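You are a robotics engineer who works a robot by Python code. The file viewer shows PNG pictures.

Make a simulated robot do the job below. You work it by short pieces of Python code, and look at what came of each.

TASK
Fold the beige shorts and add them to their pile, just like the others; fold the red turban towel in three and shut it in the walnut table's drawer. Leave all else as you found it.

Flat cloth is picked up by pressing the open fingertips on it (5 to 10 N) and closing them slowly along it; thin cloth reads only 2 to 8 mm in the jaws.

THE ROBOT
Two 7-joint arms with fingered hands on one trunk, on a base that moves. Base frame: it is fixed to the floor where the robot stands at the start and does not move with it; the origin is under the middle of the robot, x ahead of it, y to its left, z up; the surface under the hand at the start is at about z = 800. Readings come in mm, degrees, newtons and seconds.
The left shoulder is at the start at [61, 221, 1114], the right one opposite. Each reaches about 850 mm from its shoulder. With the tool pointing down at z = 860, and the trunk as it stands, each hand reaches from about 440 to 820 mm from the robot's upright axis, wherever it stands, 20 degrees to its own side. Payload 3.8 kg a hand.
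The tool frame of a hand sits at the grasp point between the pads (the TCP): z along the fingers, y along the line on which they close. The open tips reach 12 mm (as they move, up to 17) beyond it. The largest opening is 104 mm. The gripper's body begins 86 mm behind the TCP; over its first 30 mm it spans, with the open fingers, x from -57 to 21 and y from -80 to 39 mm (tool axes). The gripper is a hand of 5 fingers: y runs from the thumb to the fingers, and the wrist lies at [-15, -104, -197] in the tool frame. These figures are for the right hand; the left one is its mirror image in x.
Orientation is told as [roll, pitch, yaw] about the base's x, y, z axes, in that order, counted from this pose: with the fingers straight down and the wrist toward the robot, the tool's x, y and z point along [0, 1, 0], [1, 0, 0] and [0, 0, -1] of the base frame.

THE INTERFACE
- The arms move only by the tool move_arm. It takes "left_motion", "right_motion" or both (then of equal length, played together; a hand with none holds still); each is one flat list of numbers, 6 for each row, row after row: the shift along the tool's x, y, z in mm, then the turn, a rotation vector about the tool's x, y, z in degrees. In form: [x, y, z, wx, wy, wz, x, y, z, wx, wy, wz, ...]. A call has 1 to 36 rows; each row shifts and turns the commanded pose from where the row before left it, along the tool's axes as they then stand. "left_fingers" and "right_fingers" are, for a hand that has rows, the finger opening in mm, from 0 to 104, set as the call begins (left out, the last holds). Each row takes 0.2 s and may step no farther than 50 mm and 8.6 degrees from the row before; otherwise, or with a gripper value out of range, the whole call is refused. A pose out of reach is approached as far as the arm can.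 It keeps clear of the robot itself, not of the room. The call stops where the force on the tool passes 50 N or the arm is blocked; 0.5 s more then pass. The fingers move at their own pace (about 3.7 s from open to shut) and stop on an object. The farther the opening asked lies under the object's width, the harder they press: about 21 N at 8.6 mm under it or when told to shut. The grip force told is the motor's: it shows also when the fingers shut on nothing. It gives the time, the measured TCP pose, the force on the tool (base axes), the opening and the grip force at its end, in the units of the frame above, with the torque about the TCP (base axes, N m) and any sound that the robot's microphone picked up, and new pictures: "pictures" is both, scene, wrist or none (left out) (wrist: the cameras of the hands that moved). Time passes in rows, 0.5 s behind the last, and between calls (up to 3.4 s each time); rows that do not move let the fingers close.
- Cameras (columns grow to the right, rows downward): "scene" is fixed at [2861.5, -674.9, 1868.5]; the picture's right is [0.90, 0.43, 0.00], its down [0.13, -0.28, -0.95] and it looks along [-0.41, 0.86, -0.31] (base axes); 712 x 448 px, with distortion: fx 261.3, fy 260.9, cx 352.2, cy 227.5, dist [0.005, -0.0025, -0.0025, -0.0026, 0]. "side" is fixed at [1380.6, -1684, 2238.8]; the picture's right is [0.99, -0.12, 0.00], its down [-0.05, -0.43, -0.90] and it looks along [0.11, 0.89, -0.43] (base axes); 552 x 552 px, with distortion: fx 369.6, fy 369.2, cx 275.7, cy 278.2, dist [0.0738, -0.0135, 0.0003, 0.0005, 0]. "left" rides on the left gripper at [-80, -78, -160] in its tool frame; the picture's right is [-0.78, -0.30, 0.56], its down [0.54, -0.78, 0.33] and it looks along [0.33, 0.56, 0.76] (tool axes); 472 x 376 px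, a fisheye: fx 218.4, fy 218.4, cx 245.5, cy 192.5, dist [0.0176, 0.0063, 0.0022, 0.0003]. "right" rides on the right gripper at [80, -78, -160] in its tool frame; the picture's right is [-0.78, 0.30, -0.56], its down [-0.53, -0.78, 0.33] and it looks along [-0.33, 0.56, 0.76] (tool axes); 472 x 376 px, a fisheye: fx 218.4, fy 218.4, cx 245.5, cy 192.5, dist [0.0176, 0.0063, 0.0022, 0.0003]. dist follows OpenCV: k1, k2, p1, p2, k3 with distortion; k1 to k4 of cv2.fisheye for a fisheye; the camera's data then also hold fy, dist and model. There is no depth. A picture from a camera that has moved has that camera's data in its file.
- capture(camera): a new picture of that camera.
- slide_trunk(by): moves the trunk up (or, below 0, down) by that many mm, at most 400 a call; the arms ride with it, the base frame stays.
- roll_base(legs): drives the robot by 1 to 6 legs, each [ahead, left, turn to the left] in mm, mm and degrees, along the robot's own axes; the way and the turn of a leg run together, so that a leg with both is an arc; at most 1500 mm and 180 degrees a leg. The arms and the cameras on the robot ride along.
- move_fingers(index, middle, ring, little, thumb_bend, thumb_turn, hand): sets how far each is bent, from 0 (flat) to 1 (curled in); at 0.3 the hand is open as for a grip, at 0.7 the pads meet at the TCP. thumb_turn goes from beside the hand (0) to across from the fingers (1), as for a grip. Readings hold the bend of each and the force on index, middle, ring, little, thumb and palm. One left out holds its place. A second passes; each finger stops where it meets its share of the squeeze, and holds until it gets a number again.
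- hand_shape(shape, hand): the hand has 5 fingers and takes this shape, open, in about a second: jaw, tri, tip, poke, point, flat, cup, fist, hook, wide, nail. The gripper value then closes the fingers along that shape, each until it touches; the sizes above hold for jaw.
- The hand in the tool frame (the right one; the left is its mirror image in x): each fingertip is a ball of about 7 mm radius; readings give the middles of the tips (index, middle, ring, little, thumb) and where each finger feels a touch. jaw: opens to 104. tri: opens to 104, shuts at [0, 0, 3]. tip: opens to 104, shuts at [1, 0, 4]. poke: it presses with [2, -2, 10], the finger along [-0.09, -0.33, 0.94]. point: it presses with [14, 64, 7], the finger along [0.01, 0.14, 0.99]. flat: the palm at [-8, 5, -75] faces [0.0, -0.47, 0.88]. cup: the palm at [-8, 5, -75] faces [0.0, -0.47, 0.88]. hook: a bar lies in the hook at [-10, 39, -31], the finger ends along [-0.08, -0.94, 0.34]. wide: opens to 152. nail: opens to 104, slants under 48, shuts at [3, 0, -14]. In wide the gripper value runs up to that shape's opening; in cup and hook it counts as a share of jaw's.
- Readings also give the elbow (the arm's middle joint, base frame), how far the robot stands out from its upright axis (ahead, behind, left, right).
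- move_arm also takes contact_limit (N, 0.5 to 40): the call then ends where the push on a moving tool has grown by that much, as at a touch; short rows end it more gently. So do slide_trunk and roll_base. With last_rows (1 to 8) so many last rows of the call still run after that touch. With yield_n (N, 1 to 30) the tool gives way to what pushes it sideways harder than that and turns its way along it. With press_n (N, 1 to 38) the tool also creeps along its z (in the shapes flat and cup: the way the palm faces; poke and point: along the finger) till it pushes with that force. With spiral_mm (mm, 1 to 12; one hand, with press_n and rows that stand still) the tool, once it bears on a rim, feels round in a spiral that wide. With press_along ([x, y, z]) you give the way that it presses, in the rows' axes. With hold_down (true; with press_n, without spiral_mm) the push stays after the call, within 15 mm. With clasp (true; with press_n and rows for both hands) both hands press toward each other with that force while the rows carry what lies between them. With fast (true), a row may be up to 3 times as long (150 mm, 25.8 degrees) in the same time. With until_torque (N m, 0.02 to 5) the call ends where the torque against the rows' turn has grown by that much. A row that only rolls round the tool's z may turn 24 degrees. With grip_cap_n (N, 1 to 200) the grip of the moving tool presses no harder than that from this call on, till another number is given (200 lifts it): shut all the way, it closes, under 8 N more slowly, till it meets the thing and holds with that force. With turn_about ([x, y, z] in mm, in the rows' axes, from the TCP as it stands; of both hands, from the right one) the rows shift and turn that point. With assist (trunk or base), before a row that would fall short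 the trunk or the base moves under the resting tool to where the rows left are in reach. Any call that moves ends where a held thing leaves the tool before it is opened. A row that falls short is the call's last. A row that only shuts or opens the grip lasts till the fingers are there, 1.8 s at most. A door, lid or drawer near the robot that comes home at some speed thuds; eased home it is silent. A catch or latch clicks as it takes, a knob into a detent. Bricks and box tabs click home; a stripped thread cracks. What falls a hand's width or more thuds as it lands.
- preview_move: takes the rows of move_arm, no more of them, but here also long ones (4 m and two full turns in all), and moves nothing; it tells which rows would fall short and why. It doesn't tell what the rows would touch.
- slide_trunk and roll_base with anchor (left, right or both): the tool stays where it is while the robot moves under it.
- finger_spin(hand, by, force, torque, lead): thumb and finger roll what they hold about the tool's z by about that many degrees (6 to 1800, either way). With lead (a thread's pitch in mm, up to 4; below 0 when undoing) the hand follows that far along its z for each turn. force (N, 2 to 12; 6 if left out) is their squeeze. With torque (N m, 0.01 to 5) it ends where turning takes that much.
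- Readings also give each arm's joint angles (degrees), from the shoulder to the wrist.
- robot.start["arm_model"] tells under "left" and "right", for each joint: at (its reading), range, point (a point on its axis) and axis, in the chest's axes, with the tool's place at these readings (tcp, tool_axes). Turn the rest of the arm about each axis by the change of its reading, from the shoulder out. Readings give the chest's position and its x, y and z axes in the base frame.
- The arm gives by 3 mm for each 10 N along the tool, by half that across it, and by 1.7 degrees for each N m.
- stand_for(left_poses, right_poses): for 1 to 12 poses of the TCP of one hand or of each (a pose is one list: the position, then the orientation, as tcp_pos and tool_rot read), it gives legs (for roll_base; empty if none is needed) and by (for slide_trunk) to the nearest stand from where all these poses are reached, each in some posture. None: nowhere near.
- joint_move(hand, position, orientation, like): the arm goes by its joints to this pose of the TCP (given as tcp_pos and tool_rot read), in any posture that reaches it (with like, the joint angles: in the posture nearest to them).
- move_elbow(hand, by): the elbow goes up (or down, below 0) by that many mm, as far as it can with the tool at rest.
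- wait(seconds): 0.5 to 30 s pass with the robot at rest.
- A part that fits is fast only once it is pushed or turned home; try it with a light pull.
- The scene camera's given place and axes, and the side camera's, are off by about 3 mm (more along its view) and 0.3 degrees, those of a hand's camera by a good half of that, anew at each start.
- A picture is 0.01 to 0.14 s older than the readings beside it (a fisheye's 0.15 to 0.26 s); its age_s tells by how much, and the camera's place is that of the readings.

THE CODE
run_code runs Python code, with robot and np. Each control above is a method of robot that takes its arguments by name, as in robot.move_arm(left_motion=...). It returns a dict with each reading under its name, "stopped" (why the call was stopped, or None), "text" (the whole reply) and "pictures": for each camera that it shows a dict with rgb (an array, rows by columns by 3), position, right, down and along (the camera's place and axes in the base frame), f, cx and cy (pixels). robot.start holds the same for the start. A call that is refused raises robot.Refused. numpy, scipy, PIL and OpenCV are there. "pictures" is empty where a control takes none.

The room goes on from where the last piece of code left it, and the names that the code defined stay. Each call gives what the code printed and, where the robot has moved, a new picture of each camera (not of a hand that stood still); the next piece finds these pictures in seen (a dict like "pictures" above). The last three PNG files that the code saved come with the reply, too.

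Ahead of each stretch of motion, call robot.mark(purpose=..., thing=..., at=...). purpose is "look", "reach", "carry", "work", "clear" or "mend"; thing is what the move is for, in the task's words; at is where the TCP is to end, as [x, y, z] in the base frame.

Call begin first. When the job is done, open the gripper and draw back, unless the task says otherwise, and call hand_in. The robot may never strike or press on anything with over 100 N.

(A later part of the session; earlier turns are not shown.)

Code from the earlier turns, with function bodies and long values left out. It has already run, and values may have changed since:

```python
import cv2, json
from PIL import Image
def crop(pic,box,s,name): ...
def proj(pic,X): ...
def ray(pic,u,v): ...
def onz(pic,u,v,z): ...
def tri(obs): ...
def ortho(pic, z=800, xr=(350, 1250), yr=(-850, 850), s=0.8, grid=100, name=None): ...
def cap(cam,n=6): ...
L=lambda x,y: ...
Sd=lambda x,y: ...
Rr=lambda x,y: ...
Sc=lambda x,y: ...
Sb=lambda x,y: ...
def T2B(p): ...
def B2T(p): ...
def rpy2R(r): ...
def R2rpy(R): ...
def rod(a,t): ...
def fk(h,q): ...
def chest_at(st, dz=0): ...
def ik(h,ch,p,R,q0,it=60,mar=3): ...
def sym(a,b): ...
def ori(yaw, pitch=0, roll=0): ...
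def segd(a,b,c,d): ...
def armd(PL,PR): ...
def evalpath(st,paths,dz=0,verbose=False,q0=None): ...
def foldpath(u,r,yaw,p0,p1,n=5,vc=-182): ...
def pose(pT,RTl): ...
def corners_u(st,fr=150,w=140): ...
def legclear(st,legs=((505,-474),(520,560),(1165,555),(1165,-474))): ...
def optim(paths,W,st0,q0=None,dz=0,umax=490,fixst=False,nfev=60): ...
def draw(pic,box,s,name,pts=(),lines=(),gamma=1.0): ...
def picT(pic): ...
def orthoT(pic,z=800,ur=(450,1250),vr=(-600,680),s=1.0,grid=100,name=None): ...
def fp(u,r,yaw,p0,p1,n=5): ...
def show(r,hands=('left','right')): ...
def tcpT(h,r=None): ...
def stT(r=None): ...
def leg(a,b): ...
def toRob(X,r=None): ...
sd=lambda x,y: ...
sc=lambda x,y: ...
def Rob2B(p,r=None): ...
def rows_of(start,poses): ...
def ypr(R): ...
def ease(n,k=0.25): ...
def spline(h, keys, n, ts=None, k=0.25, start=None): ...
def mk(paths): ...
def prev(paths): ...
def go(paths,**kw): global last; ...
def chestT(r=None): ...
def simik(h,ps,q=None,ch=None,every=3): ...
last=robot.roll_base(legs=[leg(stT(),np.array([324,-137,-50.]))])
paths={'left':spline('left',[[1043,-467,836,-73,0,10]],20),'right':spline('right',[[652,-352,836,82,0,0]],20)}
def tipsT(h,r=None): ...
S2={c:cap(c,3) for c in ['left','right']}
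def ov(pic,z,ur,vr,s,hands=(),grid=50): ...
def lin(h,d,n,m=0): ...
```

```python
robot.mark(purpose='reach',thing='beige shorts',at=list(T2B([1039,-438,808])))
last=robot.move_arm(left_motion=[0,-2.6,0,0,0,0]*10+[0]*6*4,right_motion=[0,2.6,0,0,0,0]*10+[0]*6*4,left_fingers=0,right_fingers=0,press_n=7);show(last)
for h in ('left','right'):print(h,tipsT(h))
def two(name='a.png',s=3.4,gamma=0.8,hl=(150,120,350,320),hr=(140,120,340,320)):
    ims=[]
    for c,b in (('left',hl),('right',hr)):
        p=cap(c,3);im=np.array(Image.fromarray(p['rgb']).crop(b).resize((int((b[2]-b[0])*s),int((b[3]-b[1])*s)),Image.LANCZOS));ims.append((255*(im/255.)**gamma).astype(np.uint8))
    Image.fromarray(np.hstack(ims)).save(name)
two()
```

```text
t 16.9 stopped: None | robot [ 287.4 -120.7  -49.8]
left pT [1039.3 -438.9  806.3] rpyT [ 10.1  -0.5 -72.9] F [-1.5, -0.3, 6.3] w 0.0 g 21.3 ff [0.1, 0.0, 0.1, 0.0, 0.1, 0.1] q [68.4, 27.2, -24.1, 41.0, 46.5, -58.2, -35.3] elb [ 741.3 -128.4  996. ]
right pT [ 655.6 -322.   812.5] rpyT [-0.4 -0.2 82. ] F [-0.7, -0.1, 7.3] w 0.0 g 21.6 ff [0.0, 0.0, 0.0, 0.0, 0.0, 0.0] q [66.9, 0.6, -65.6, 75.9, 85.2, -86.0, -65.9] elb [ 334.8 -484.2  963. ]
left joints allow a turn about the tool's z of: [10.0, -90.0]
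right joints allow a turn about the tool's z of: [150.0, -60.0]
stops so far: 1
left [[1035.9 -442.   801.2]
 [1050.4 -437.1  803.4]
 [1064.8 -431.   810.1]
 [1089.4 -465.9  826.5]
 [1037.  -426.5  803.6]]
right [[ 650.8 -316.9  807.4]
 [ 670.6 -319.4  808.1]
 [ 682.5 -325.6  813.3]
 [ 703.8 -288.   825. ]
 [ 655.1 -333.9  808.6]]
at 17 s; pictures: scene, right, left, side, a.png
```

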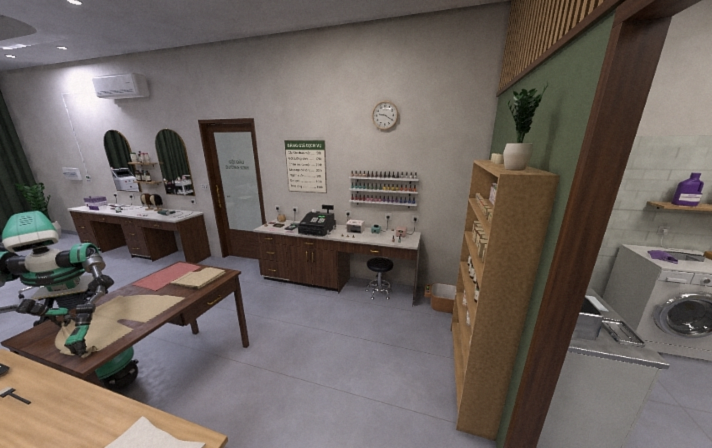

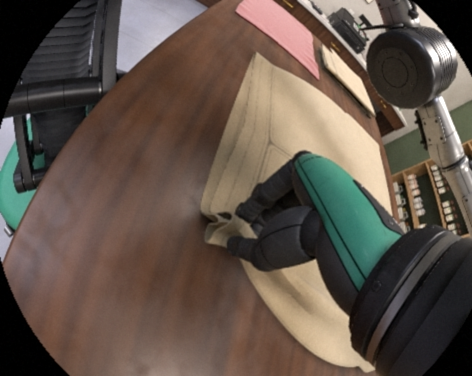

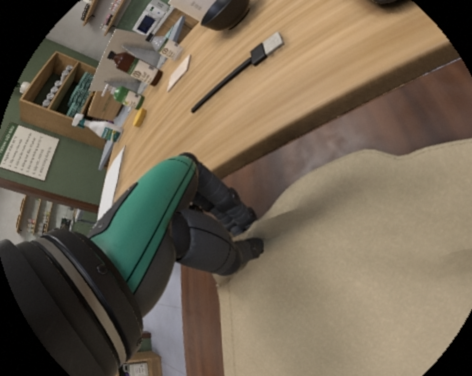

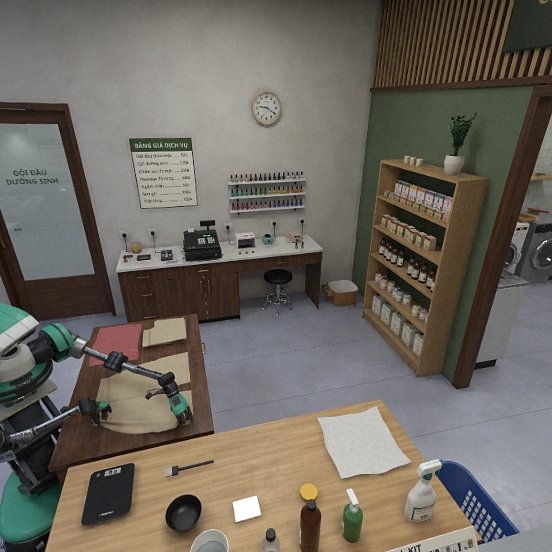

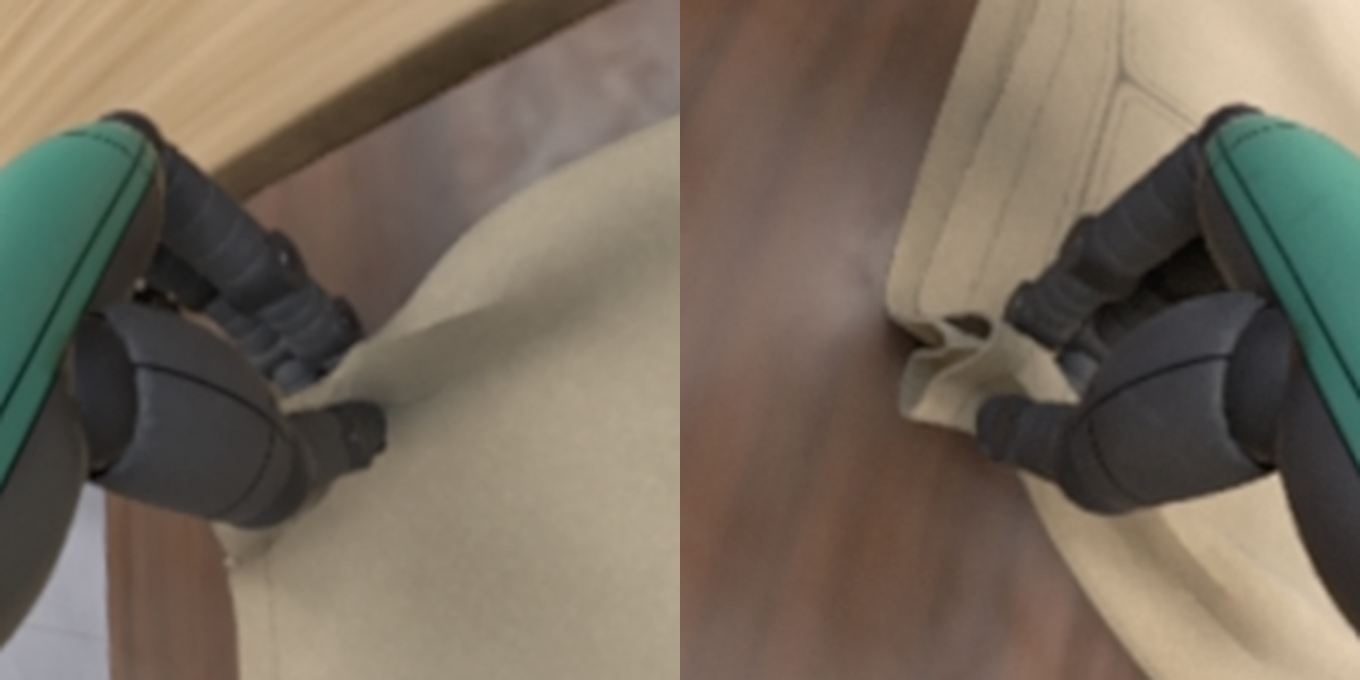

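```python
def arc(h,end,H,ypr1,n,k=0.15,ypr_mid=None):
    p,R=tcpT(h);a=ypr(R);end=np.array(end,float);o=[];b=np.array(ypr1,float)
    for s in ease(n,k):
        q=p+(end-p)*s;q[2]+=H*np.sin(np.pi*s)
        y=a+(b-a)*s
        if ypr_mid is not None:y=y+(np.array(ypr_mid)-(a+b)/2)*np.sin(np.pi*s)
        o.append((q,ori(*y)))
    return o
FP={'left':arc('left',[1040,46,836],205,[-98,-25,0],32,ypr_mid=[-85,-20,3]),'right':arc('right',[656,-68,830],105,[88,5,0],32)}
prev(FP);simik('left',FP['left']);simik('right',FP['right'])
print([round(np.linalg.norm(a[0]-b[0])) for a,b in zip(FP['left'],FP['right'])])
```

```text
left hand would fall short: row 29, 30, 31, 32 (row 29: the arm is stretched; short by 22.0 mm and 1.0 degrees; the last pose is in reach with the trunk moved by -150.0 mm; with assist the robot looks for a place from which the rows are in reach)
right hand would fall short: row 28, 29, 30, 31, 32 (row 28: joint 2 at its end (1 is at the shoulder); short by 9.0 mm and 0.0 degrees; no clear posture reaches the last pose from here; it does with the base 71.0 mm ahead and 71.0 to the left; it does with the tool turned by [12.0, -9.0, 1.0] degrees about the base axes; with assist the robot looks for a place from which the rows are in reach)
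left fingertips at the last pose, as now bent (base frame): [[1019.0, 188.0, 832.0], [1032.0, 187.0, 831.0], [1052.0, 191.0, 834.0], [1068.0, 160.0, 862.0], [1025.0, 202.0, 827.0]]
right fingertips at the last pose, as now bent (base frame): [[654.0, 27.0, 820.0], [673.0, 28.0, 820.0], [686.0, 26.0, 826.0], [698.0, 68.0, 834.0], [662.0, 11.0, 823.0]]
left 0 [1039. -433.  814.] q [ 67.  29. -23.  44.  47. -59. -35.] e 0.0 elb [ 742. -119.  994.]
left 3 [1039. -401.  859.] q [ 62.  36. -19.  58.  53. -65. -34.] e 0.0 elb [750. -77. 986.]
left 6 [1039. -350.  923.] q [ 57.  45. -12.  68.  63. -72. -36.] e 0.0 elb [758. -28. 991.]
left 9 [1040. -299.  976.] q [ 54.  51.  -4.  73.  73. -77. -39.] e 0.0 elb [ 761.    9. 1003.]
left 12 [1040. -248. 1012.] q [ 51.  57.   3.  73.  82. -81. -44.] e 0.0 elb [ 761.   39. 1014.]
left 15 [1040. -196. 1026.] q [ 46.  61.  11.  70.  90. -85. -50.] e 0.0 elb [ 756.   64. 1020.]
left 18 [1040. -145. 1018.] q [ 39.  64.  19.  66.  97. -90. -58.] e 0.0 elb [ 749.   85. 1022.]
left 21 [1040.  -94.  989.] q [ 32.  65.  26.  59. 101. -95. -67.] e 0.1 elb [ 741.  100. 1020.]
left 24 [1040.  -43.  942.] q [  29.   66.   27.   47.  103. -100.  -80.] e 0.1 elb [ 738.  107. 1023.]
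left 27 [1040.    8.  884.] q [  55.   68.    6.   15.   96. -107. -103.] e 0.5 elb [ 761.   80. 1060.]
left 30 [1040.   40.  843.] q [  49.   69.    7.   11.   96. -106. -111.] e 16.9 elb [ 757.   86. 1053.]
left 31 [1040.   46.  836.] q [  48.   69.    8.   11.   96. -105. -112.] e 20.0 elb [ 756.   88. 1051.]
right 0 [ 656. -319.  817.] q [ 68.   1. -66.  76.  86. -86. -65.] e 0.0 elb [ 334. -485.  966.]
right 3 [ 656. -302.  840.] q [ 70.  -0. -67.  79.  88. -86. -61.] e 0.0 elb [ 342. -487.  978.]
right 6 [ 656. -275.  873.] q [ 74.  -3. -68.  81.  90. -86. -56.] e 0.0 elb [ 355. -485.  996.]
right 9 [ 656. -249.  900.] q [ 78.  -5. -70.  82.  92. -85. -52.] e 0.1 elb [ 369. -480. 1014.]
right 12 [ 656. -222.  919.] q [ 81.  -8. -71.  82.  94. -84. -48.] e 0.1 elb [ 381. -472. 1030.]
right 15 [ 656. -195.  926.] q [ 84. -11. -73.  82.  95. -83. -46.] e 0.1 elb [ 393. -462. 1043.]
right 18 [ 656. -168.  922.] q [ 85. -14. -76.  81.  96. -80. -44.] e 0.1 elb [ 402. -449. 1050.]
right 21 [ 656. -141.  908.] q [ 86. -17. -79.  79.  96. -77. -43.] e 0.1 elb [ 410. -435. 1051.]
right 24 [ 656. -115.  884.] q [ 85. -21. -83.  77.  95. -74. -43.] e 0.1 elb [ 417. -418. 1047.]
right 27 [656. -88. 854.] q [ 86. -21. -90.  78.  97. -65. -42.] e 11.3 elb [ 418. -417. 1051.]
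right 30 [656. -71. 834.] q [ 80. -21. -90.  79.  91. -64. -42.] e 20.1 elb [ 413. -411. 1024.]
right 31 [656. -68. 830.] q [ 79. -21. -90.  79.  89. -65. -42.] e 21.6 elb [ 412. -409. 1019.]
[400, 399, 398, 397, 396, 395, 394, 394, 394, 395, 395, 395, 396, 396, 397, 397, 397, 397, 396, 396, 396, 395, 395, 395, 395, 395, 396, 397, 398, 399, 400, 401]
at 17 s; pictures: scene, side
```

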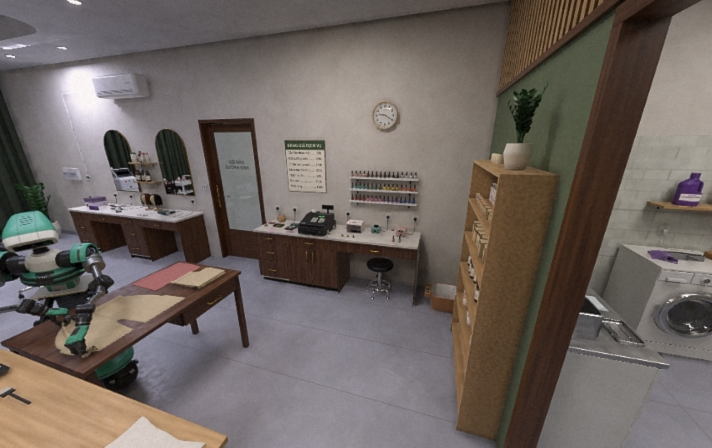

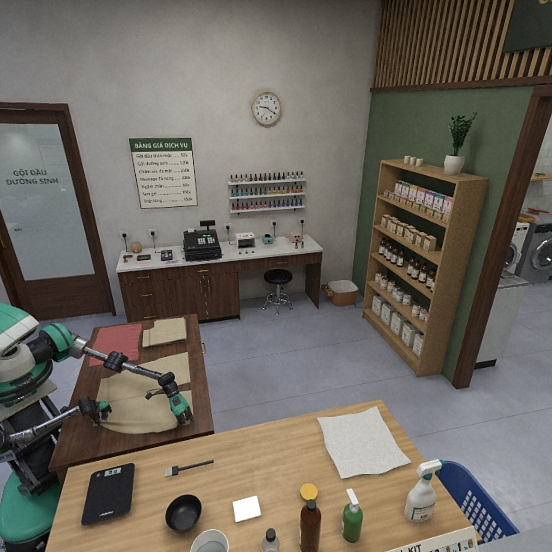

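```python
def ride(p,R,a,b):
    Rz=rod([0,0,1],np.radians(b[2]-a[2]));return Rz@(p-[a[0],a[1],0])+[b[0],b[1],0],Rz@R
A=stT();print(A,chestT()[0],chest_at(A)[0])
midL=(np.array([1036,-280,1000.]),ori(-88,-15,4));midR=(np.array([654,-245,905.]),ori(78,0,0))
qL,_=simik('left',[FP['left'][3],FP['left'][7],midL],every=0);qR,_=simik('right',[FP['right'][3],midR],every=0)
for B in [(280,-10,-50),(280,-20,-45),(280,-50,-40),(282,-70,-38),(285,-90,-35)]:
    B=np.array(B,float);ch=chest_at(B);a=ride(*midL,A,B);b=ride(*midR,A,B)
    print('B',B,'after ride',a[0],b[0],'knee',corners_u(B,140,140))
    for h,q,ps in (('left',qL,[a,(np.array([1040,-30,930.]),ori(-92,-22,4)),(np.array([1040,46,836.]),ori(-95,-25,4)),(np.array([1040,100,834.]),ori(-95,-15,6))]),('right',qR,[b,(np.array([656,-68,830.]),ori(88,5,0)),(np.array([656,-20,826.]),ori(85,0,0))])):
        for pp in ps[0:]:
            q,w=simik(h,[pp],q,ch,0)
            if pp is not ps[0]:print('   ',h,pp[0],np.round(q),round(w,1))
```

```text
[ 287.4 -120.7  -49.8] [ 297.4 -135.2 1120.5] [ 298.8 -135.4 1120.4]
B [280. -10. -50.] after ride [1028.  -171.9 1000. ] [ 646.2 -135.6  905. ] knee 477.23648739277246
    left [1040.  -30.  930.] [ 31.  60.  19.  61.  99. -87. -71.] 0.2
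    left [1040.   46.  836.] [ 30.  59.  21.  39. 101. -93. -95.] 0.2
    left [1040.  100.  834.] [ 19.  64.  25.  44. 100. -92. -95.] 0.1
    right [656. -68. 830.] [ 71. -15. -77.  75.  83. -82. -53.] 0.1
    right [656. -20. 826.] [ 68. -18. -78.  75.  82. -76. -49.] 0.1
B [280. -20. -45.] after ride [1039.3 -116.1 1000. ] [ 655.7 -113.2  905. ] knee 477.9898987322333
    left [1040.  -30.  930.] [ 44.  56.   8.  57.  96. -88. -73.] 0.1
    left [1040.   46.  836.] [ 45.  56.   9.  34.  98. -93. -97.] 0.3
    left [1040.  100.  834.] [ 36.  62.  10.  40.  97. -92. -96.] 0.1
    right [656. -68. 830.] [ 71. -11. -76.  80.  81. -81. -49.] 0.1
    right [656. -20. 826.] [ 68. -13. -77.  80.  80. -76. -45.] 0.1
B [280. -50. -40.] after ride [1044.8  -79.6 1000. ] [ 662.4 -110.1  905. ] knee 477.23648739277246
    left [1040.  -30.  930.] [ 54.  52.   2.  51.  93. -90. -76.] 0.1
    left [1040.   46.  836.] [  69.   52.   -4.   12.   89.  -96. -107.] 1.0
    left [1040.  100.  834.] [  57.   58.   -3.   26.   90.  -95. -103.] 0.1
    right [656. -68. 830.] [ 70.  -9. -76.  83.  79. -80. -43.] 0.1
    right [656. -20. 826.] [ 67. -12. -77.  82.  78. -74. -39.] 0.1
B [282. -70. -38.] after ride [1047.4  -72.9 1000. ] [ 666.3 -116.7  905. ] knee 478.5141120505332
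    left [1040.  -30.  930.] [ 57.  52.   0.  48.  92. -92. -78.] 0.1
    left [1040.   46.  836.] [  70.   52.   -5.   11.   88.  -97. -108.] 4.8
    left [1040.  100.  834.] [  70.   56.   -9.   13.   85.  -97. -110.] 0.6
    right [656. -68. 830.] [ 70.  -9. -76.  85.  78. -79. -40.] 0.1
    right [656. -20. 826.] [ 67. -12. -78.  83.  76. -73. -36.] 0.1
B [285. -90. -35.] after ride [1049.5  -52.8 1000. ] [ 671.2 -116.6  905. ] knee 479.98198728960534
    left [1040.  -30.  930.] [ 62.  49.  -3.  45.  91. -93. -80.] 0.2
    left [1040.   46.  836.] [  72.   50.   -7.   11.   88.  -97. -109.] 9.5
    left [1040.  100.  834.] [  74.   54.  -12.   11.   83.  -96. -111.] 5.5
    right [656. -68. 830.] [ 70.  -8. -77.  87.  76. -78. -36.] 0.1
    right [656. -20. 826.] [ 67. -12. -78.  85.  74. -72. -33.] 0.1
at 17 s; pictures: none, as the robot has not moved
```

```python
robot.mark(purpose='work',thing='beige shorts',at=list(T2B([1043,-245,1008])))
ts=[0.45,1]
go({'left':spline('left',[[1040,-368,912,-79,-7,7],[1043,-245,1008,-88,-15,4]],16,ts),'right':spline('right',[[657,-296,863,82,0,0],[659,-243,903,82,0,0]],16,ts)})
s=cap('side',3);draw(s,(20,300,230,470),5,'a.png',gamma=0.8)
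s=cap('scene',3);draw(s,(20,240,200,380),6,'b.png',gamma=0.8)
```

```text
t 20.7 stopped: None | robot [ 287.5 -120.7  -49.8]
left pT [1045.  -245.1 1004. ] rpyT [  3.8 -14.6 -87.8] F [-1.1, -0.2, -1.1] w 0.0 g 20.7 ff [0.0, 0.0, 0.0, 0.0, 0.0, 0.0] q [58.1, 53.8, 1.6, 65.1, 79.6, -88.3, -51.5] elb [ 768.6   15.2 1020.1]
right pT [ 659.9 -244.1  898.7] rpyT [ 0.4  0.4 82. ] F [0.9, 0.4, -0.2] w 0.0 g 21.5 ff [0.0, 0.0, 0.1, 0.0, 0.0, 0.0] q [86.3, -3.1, -78.4, 81.6, 102.4, -76.4, -50.9] elb [ 370.4 -496.5 1049. ]
left joints allow a turn about the tool's z of: [30.0, -130.0]
right joints allow a turn about the tool's z of: [150.0, -50.0]
stops so far: 1
at 21 s; pictures: scene, right, left, side, a.png, b.png
```

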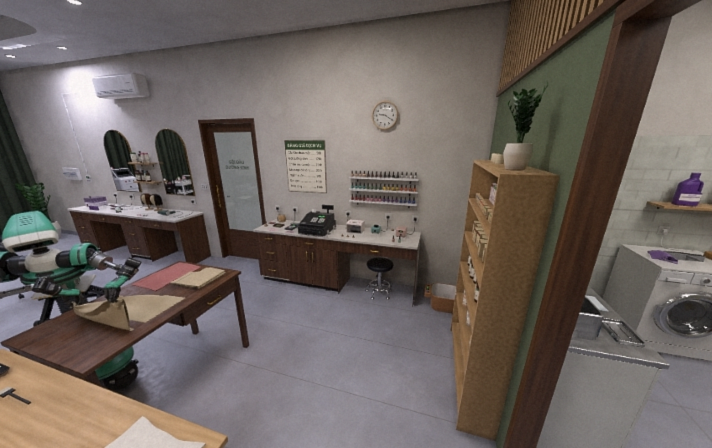

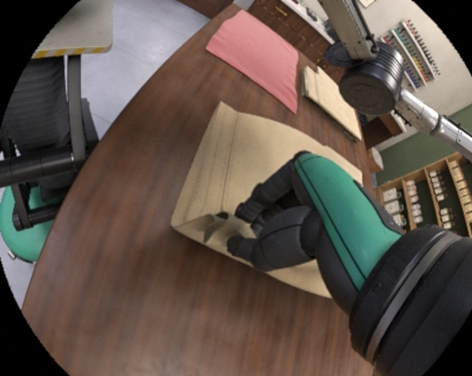

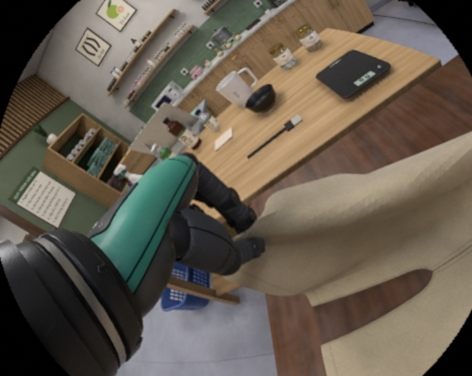

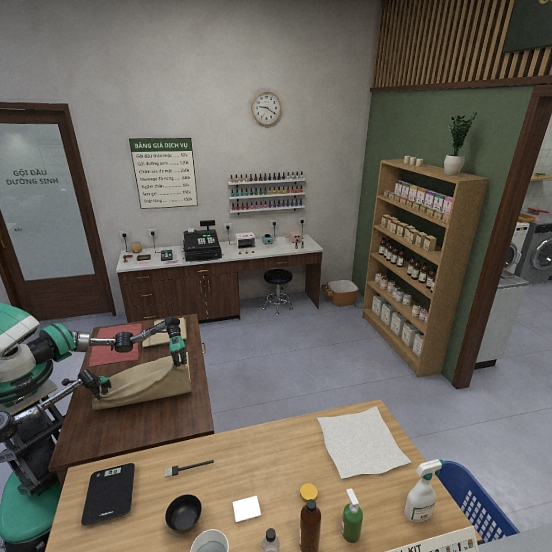

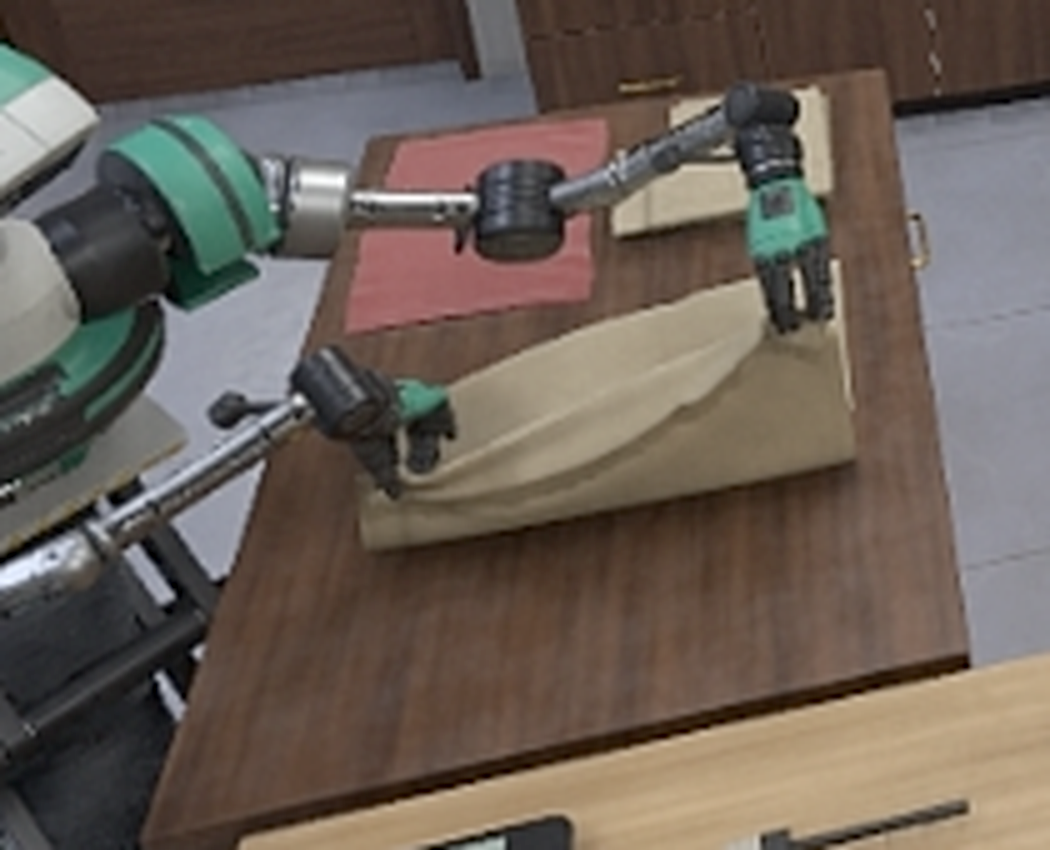

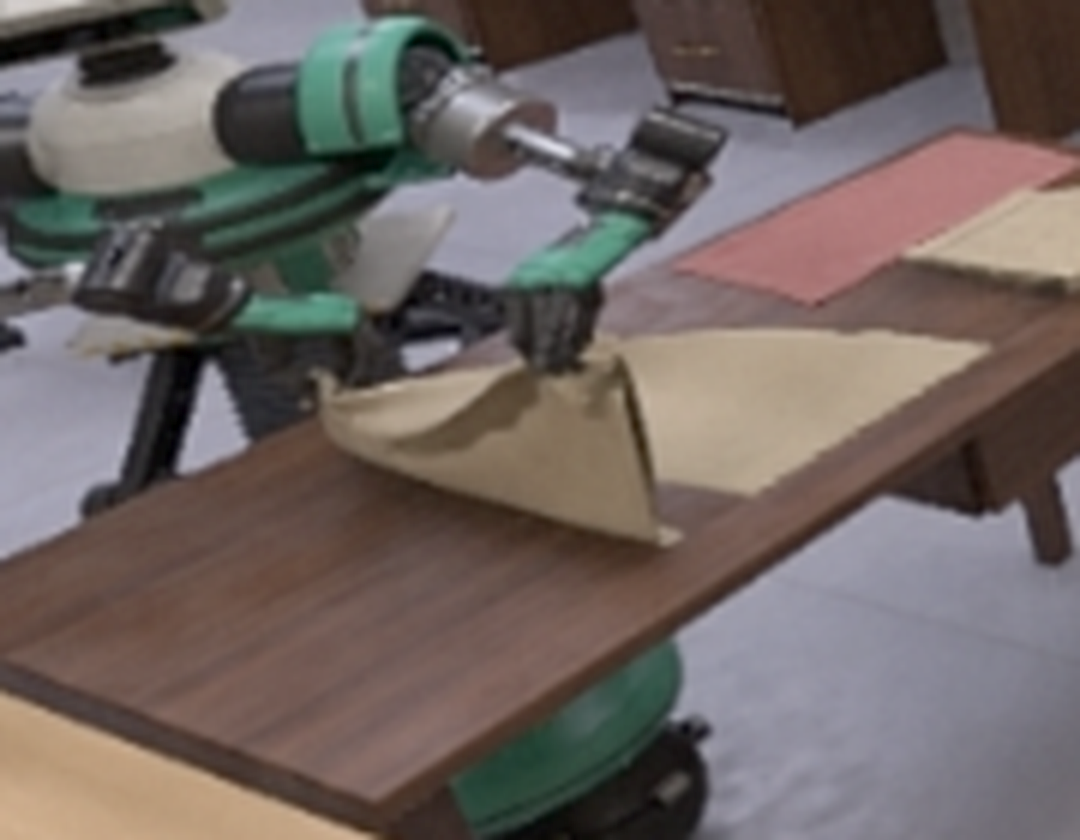

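```python
robot.mark(purpose='work',thing='beige shorts',at=list(T2B([1040,-130,1004])))
a=stT();last=robot.roll_base(legs=[leg(a,a+[-5,115,0])]);show(last)
def views(box1=(20,300,230,470),box2=(20,240,200,380),g=0.8):
    s=cap('side',3);draw(s,box1,1050/(box1[2]-box1[0]),'a.png',gamma=g)
    t=cap('scene',3);draw(t,box2,1050/(box2[2]-box2[0]),'b.png',gamma=g);return s,t
views();
```

```text
t 23.1 stopped: None | robot [280.2  -2.2 -49.8]
left pT [1039.3 -127.9 1003.8] rpyT [  3.8 -14.6 -87.8] F [-0.8, 0.1, -0.8] w 0.0 g 21.2 ff [0.0, 0.1, 0.0, 0.0, 0.0, 0.0] q [58.1, 53.8, 1.6, 65.2, 79.5, -88.2, -51.4] elb [ 762.9  132.1 1020. ]
right pT [ 654.4 -126.6  898.9] rpyT [ 0.4  0.4 82. ] F [1.0, 0.4, -0.3] w 0.0 g 21.0 ff [0.0, 0.1, 0.1, 0.0, 0.0, 0.0] q [86.2, -3.0, -78.3, 81.6, 102.4, -76.4, -50.9] elb [ 365.7 -379.5 1048.1]
stops so far: 1
at 24 s; pictures: scene, right, left, side, a.png, b.png
```

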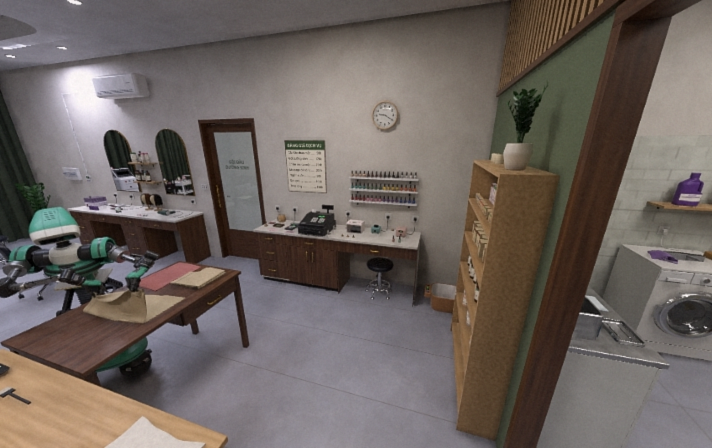

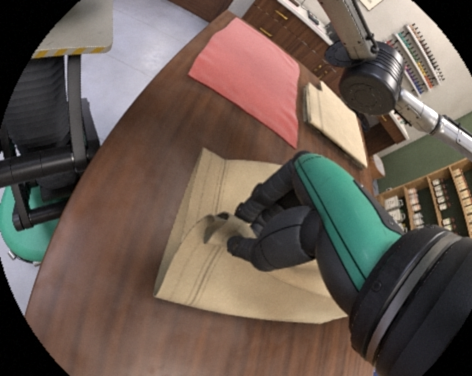

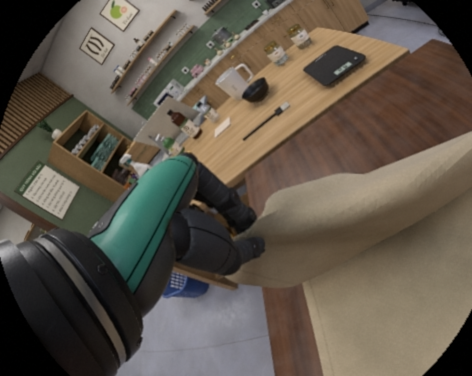

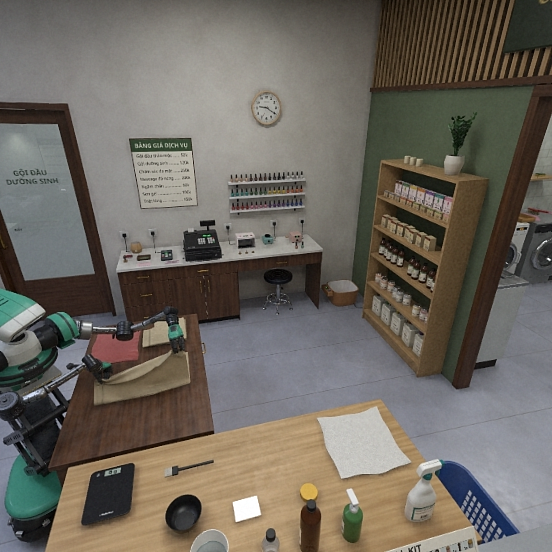

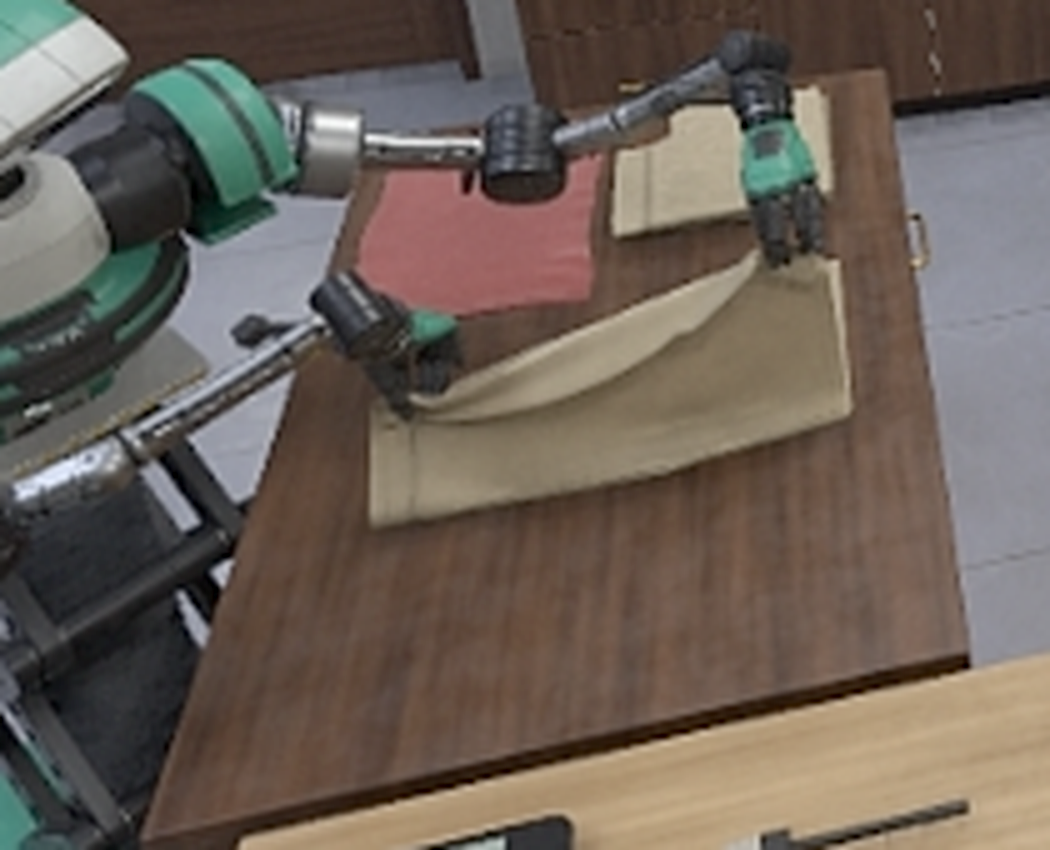

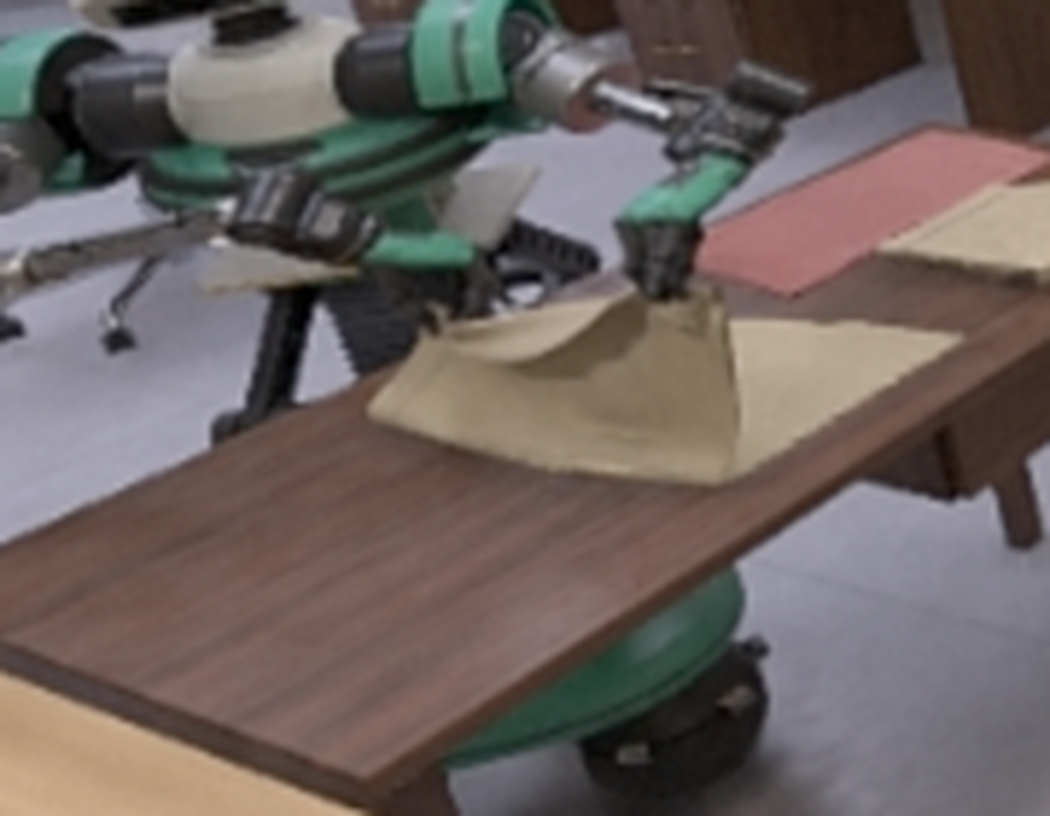

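```python
robot.mark(purpose='work',thing='beige shorts',at=list(T2B([1040,45,840])))
ts=[0.5,1]
pp={'left':spline('left',[[1040,-35,942,-93,-24,4],[1040,45,842,-97,-32,4]],15,ts),'right':spline('right',[[655,-96,870,86,5,0],[655,-70,832,90,12,0]],15,ts)}
r=robot.preview_move(**mk(pp));print(r['text'])
if 'every row' in r['text']:
    go(pp);s,t=views()
    S3={c:cap(c,3) for c in ['left','right']}
    Image.fromarray(np.hstack([ov(S3['left'],803,(850,1200),(-100,250),1.9,['left']),ov(S3['right'],803,(550,900),(-250,100),1.9,['right'])])).save('c.png')
```

```text
every row is in reach
left fingertips at the last pose, as now bent (base frame): [[1018.0, 184.0, 840.0], [1031.0, 184.0, 840.0], [1050.0, 189.0, 844.0], [1065.0, 163.0, 877.0], [1023.0, 198.0, 833.0]]
right fingertips at the last pose, as now bent (base frame): [[653.0, 24.0, 826.0], [672.0, 26.0, 827.0], [685.0, 25.0, 832.0], [694.0, 68.0, 836.0], [661.0, 8.0, 831.0]]
t 27.4 stopped: None | robot [280.2  -2.7 -49.9]
left pT [1039.2   43.2  841.1] rpyT [  4.1 -31.9 -96.9] F [-1.6, -0.9, -0.2] w 0.0 g 21.3 ff [0.0, 0.1, 0.1, 0.0, 0.1, 0.0] q [38.7, 56.3, 26.2, 30.6, 94.9, -99.2, -99.6] elb [740.4 180.6 993.1]
right pT [655.6 -71.8 832.1] rpyT [-0.1 12.  90. ] F [1.3, 0.7, -0.3] w 0.0 g 21.6 ff [0.0, 0.0, 0.0, 0.0, 0.0, 0.1] q [90.5, -15.9, -92.8, 75.1, 100.5, -71.3, -52.2] elb [ 405.4 -327.6 1065.8]
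left joints allow a turn about the tool's z of: [0.0, -230.0]
right joints allow a turn about the tool's z of: [120.0, -10.0]
stops so far: 1
at 28 s; pictures: scene, right, left, side, a.png, b.png, c.png
```

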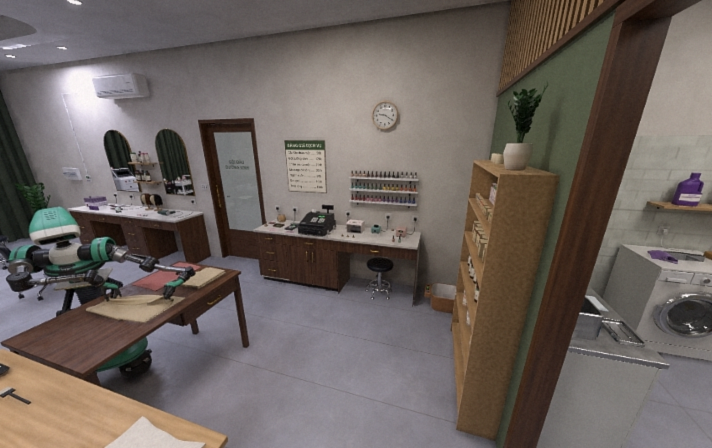

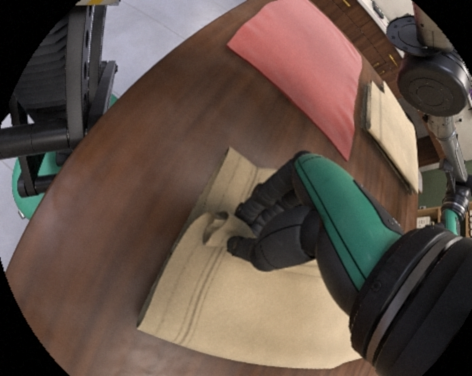

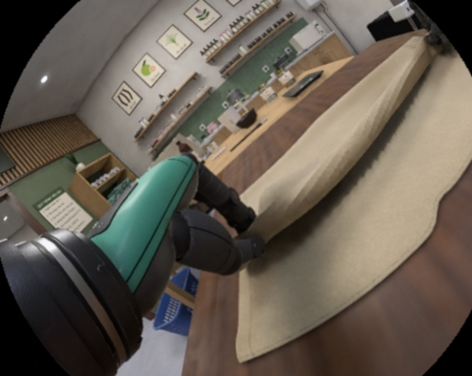

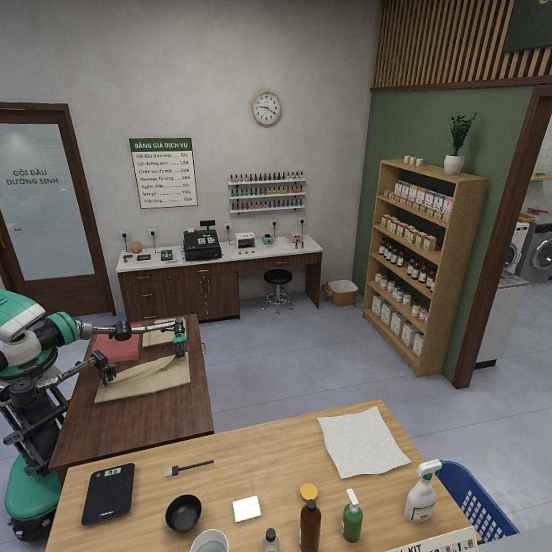

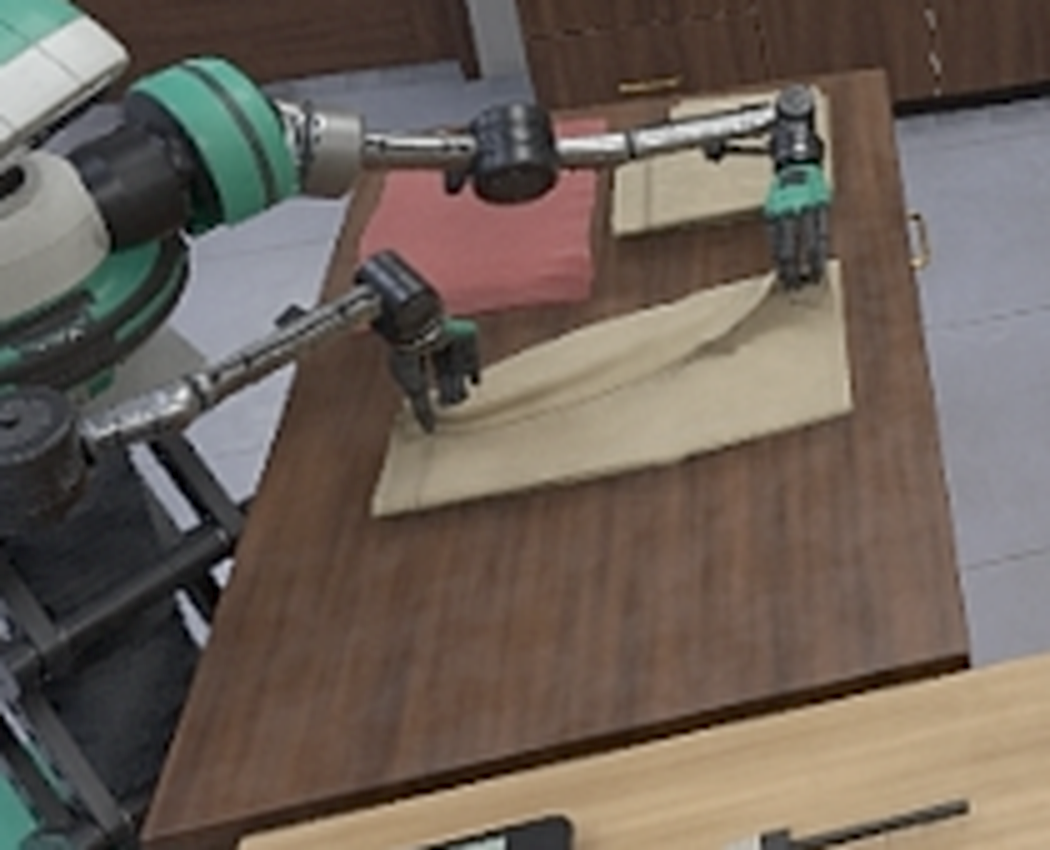

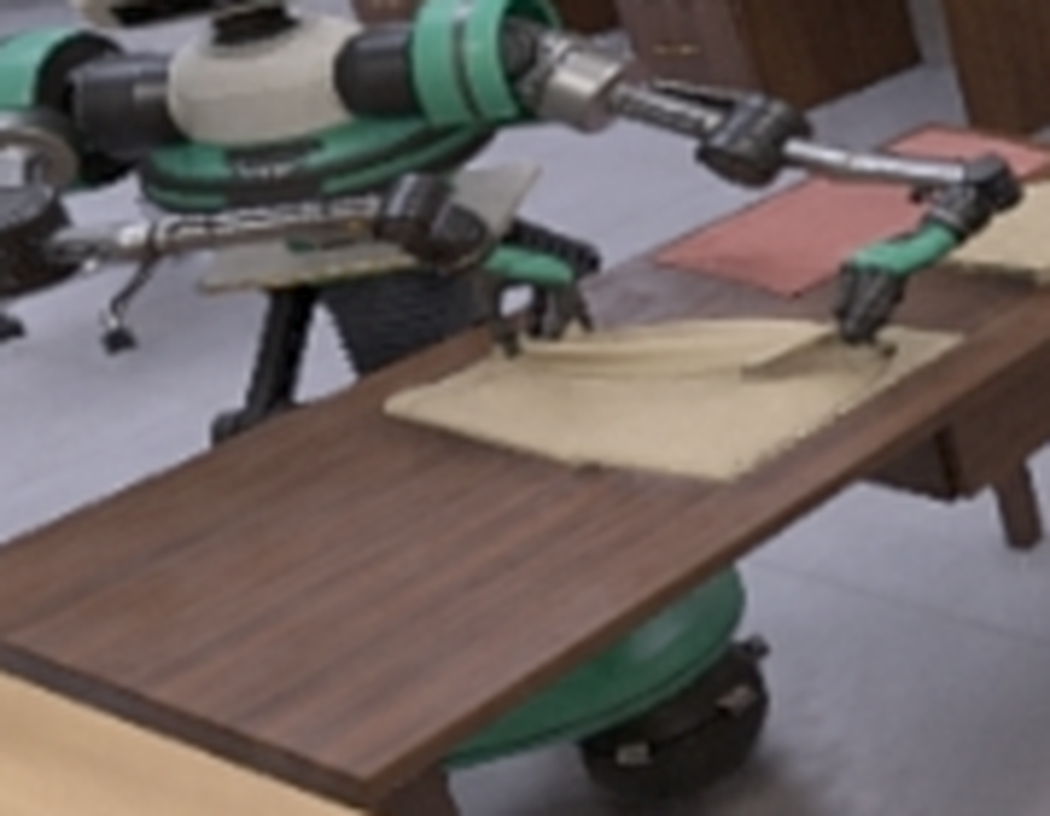

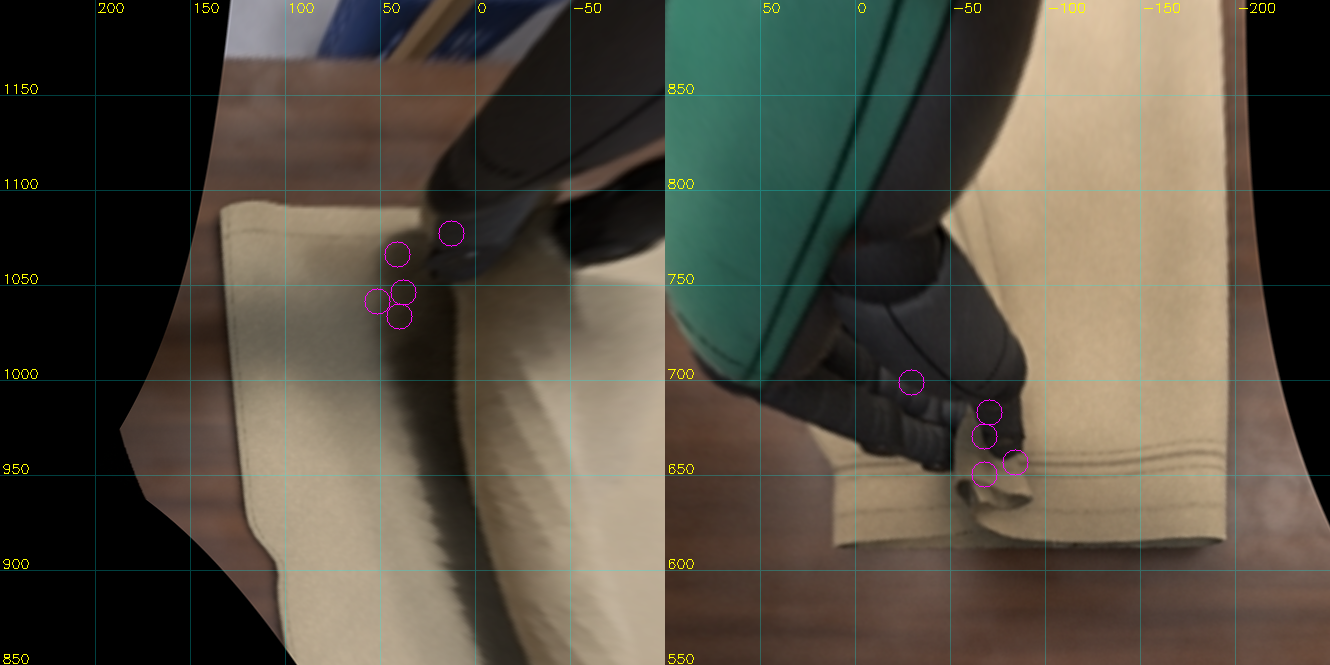

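```python
robot.mark(purpose='work',thing='beige shorts',at=list(T2B([1040,58,826])))
go({'left':spline('left',[[1040,58,826,-95,-12,4]],6),'right':spline('right',[[655,-56,823,88,4,0]],6)})
robot.mark(purpose='clear',thing='beige shorts',at=list(T2B([1040,75,826])))
go({'left':lin('left',[0,16,0],7),'right':lin('right',[0,16,0],7)},left_fingers=40,right_fingers=40)
s,t=views((60,320,210,430),(60,270,200,350))
two('c.png',hl=(150,20,450,320),hr=(100,60,400,360),s=2.2)
```

```text
t 29.2 stopped: None | robot [280.2  -2.7 -49.9]
left pT [1040.3   58.6  827.1] rpyT [  4.1 -12.  -95. ] F [-1.9, -1.7, -0.2] w 0.0 g 20.8 ff [0.0, 0.1, 0.1, 0.1, 0.0, 0.0] q [26.6, 57.5, 25.1, 50.0, 87.3, -92.5, -87.9] elb [724.6 204.  981. ]
right pT [654.7 -56.  822.7] rpyT [ 0.2  4.1 88.1] F [1.8, 0.5, 0.5] w 0.0 g 21.2 ff [0.1, 0.0, 0.0, 0.1, 0.1, 0.1] q [85.6, -13.8, -91.4, 75.4, 101.9, -67.7, -54.0] elb [ 396.4 -333.4 1042.9]
left joints allow a turn about the tool's z of: [20.0, -230.0]
right joints allow a turn about the tool's z of: [120.0, -20.0]
stops so far: 1
t 31.6 stopped: None | robot [280.2  -2.7 -49.9]
left pT [1040.5   75.2  827.7] rpyT [  4.2 -12.  -95.1] F [0.2, -0.1, 0.1] w 40.0 g 0.0 ff [0.1, 0.1, 0.0, 0.0, 0.0, 0.1] q [26.0, 58.6, 26.3, 47.9, 87.7, -93.7, -89.9] elb [725.1 208.2 985. ]
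right pT [653.8 -39.8 822.7] rpyT [ 0.3  4.1 88. ] F [-0.3, -0.3, 0.0] w 40.6 g 0.1 ff [0.0, 0.0, 0.0, 0.0, 0.0, 0.0] q [85.3, -15.7, -91.7, 75.2, 101.1, -67.1, -52.2] elb [ 400.7 -324.9 1042.1]
left joints allow a turn about the tool's z of: [20.0, -230.0]
right joints allow a turn about the tool's z of: [120.0, -20.0]
stops so far: 1
at 32 s; pictures: scene, right, left, side, a.png, b.png, c.png
```

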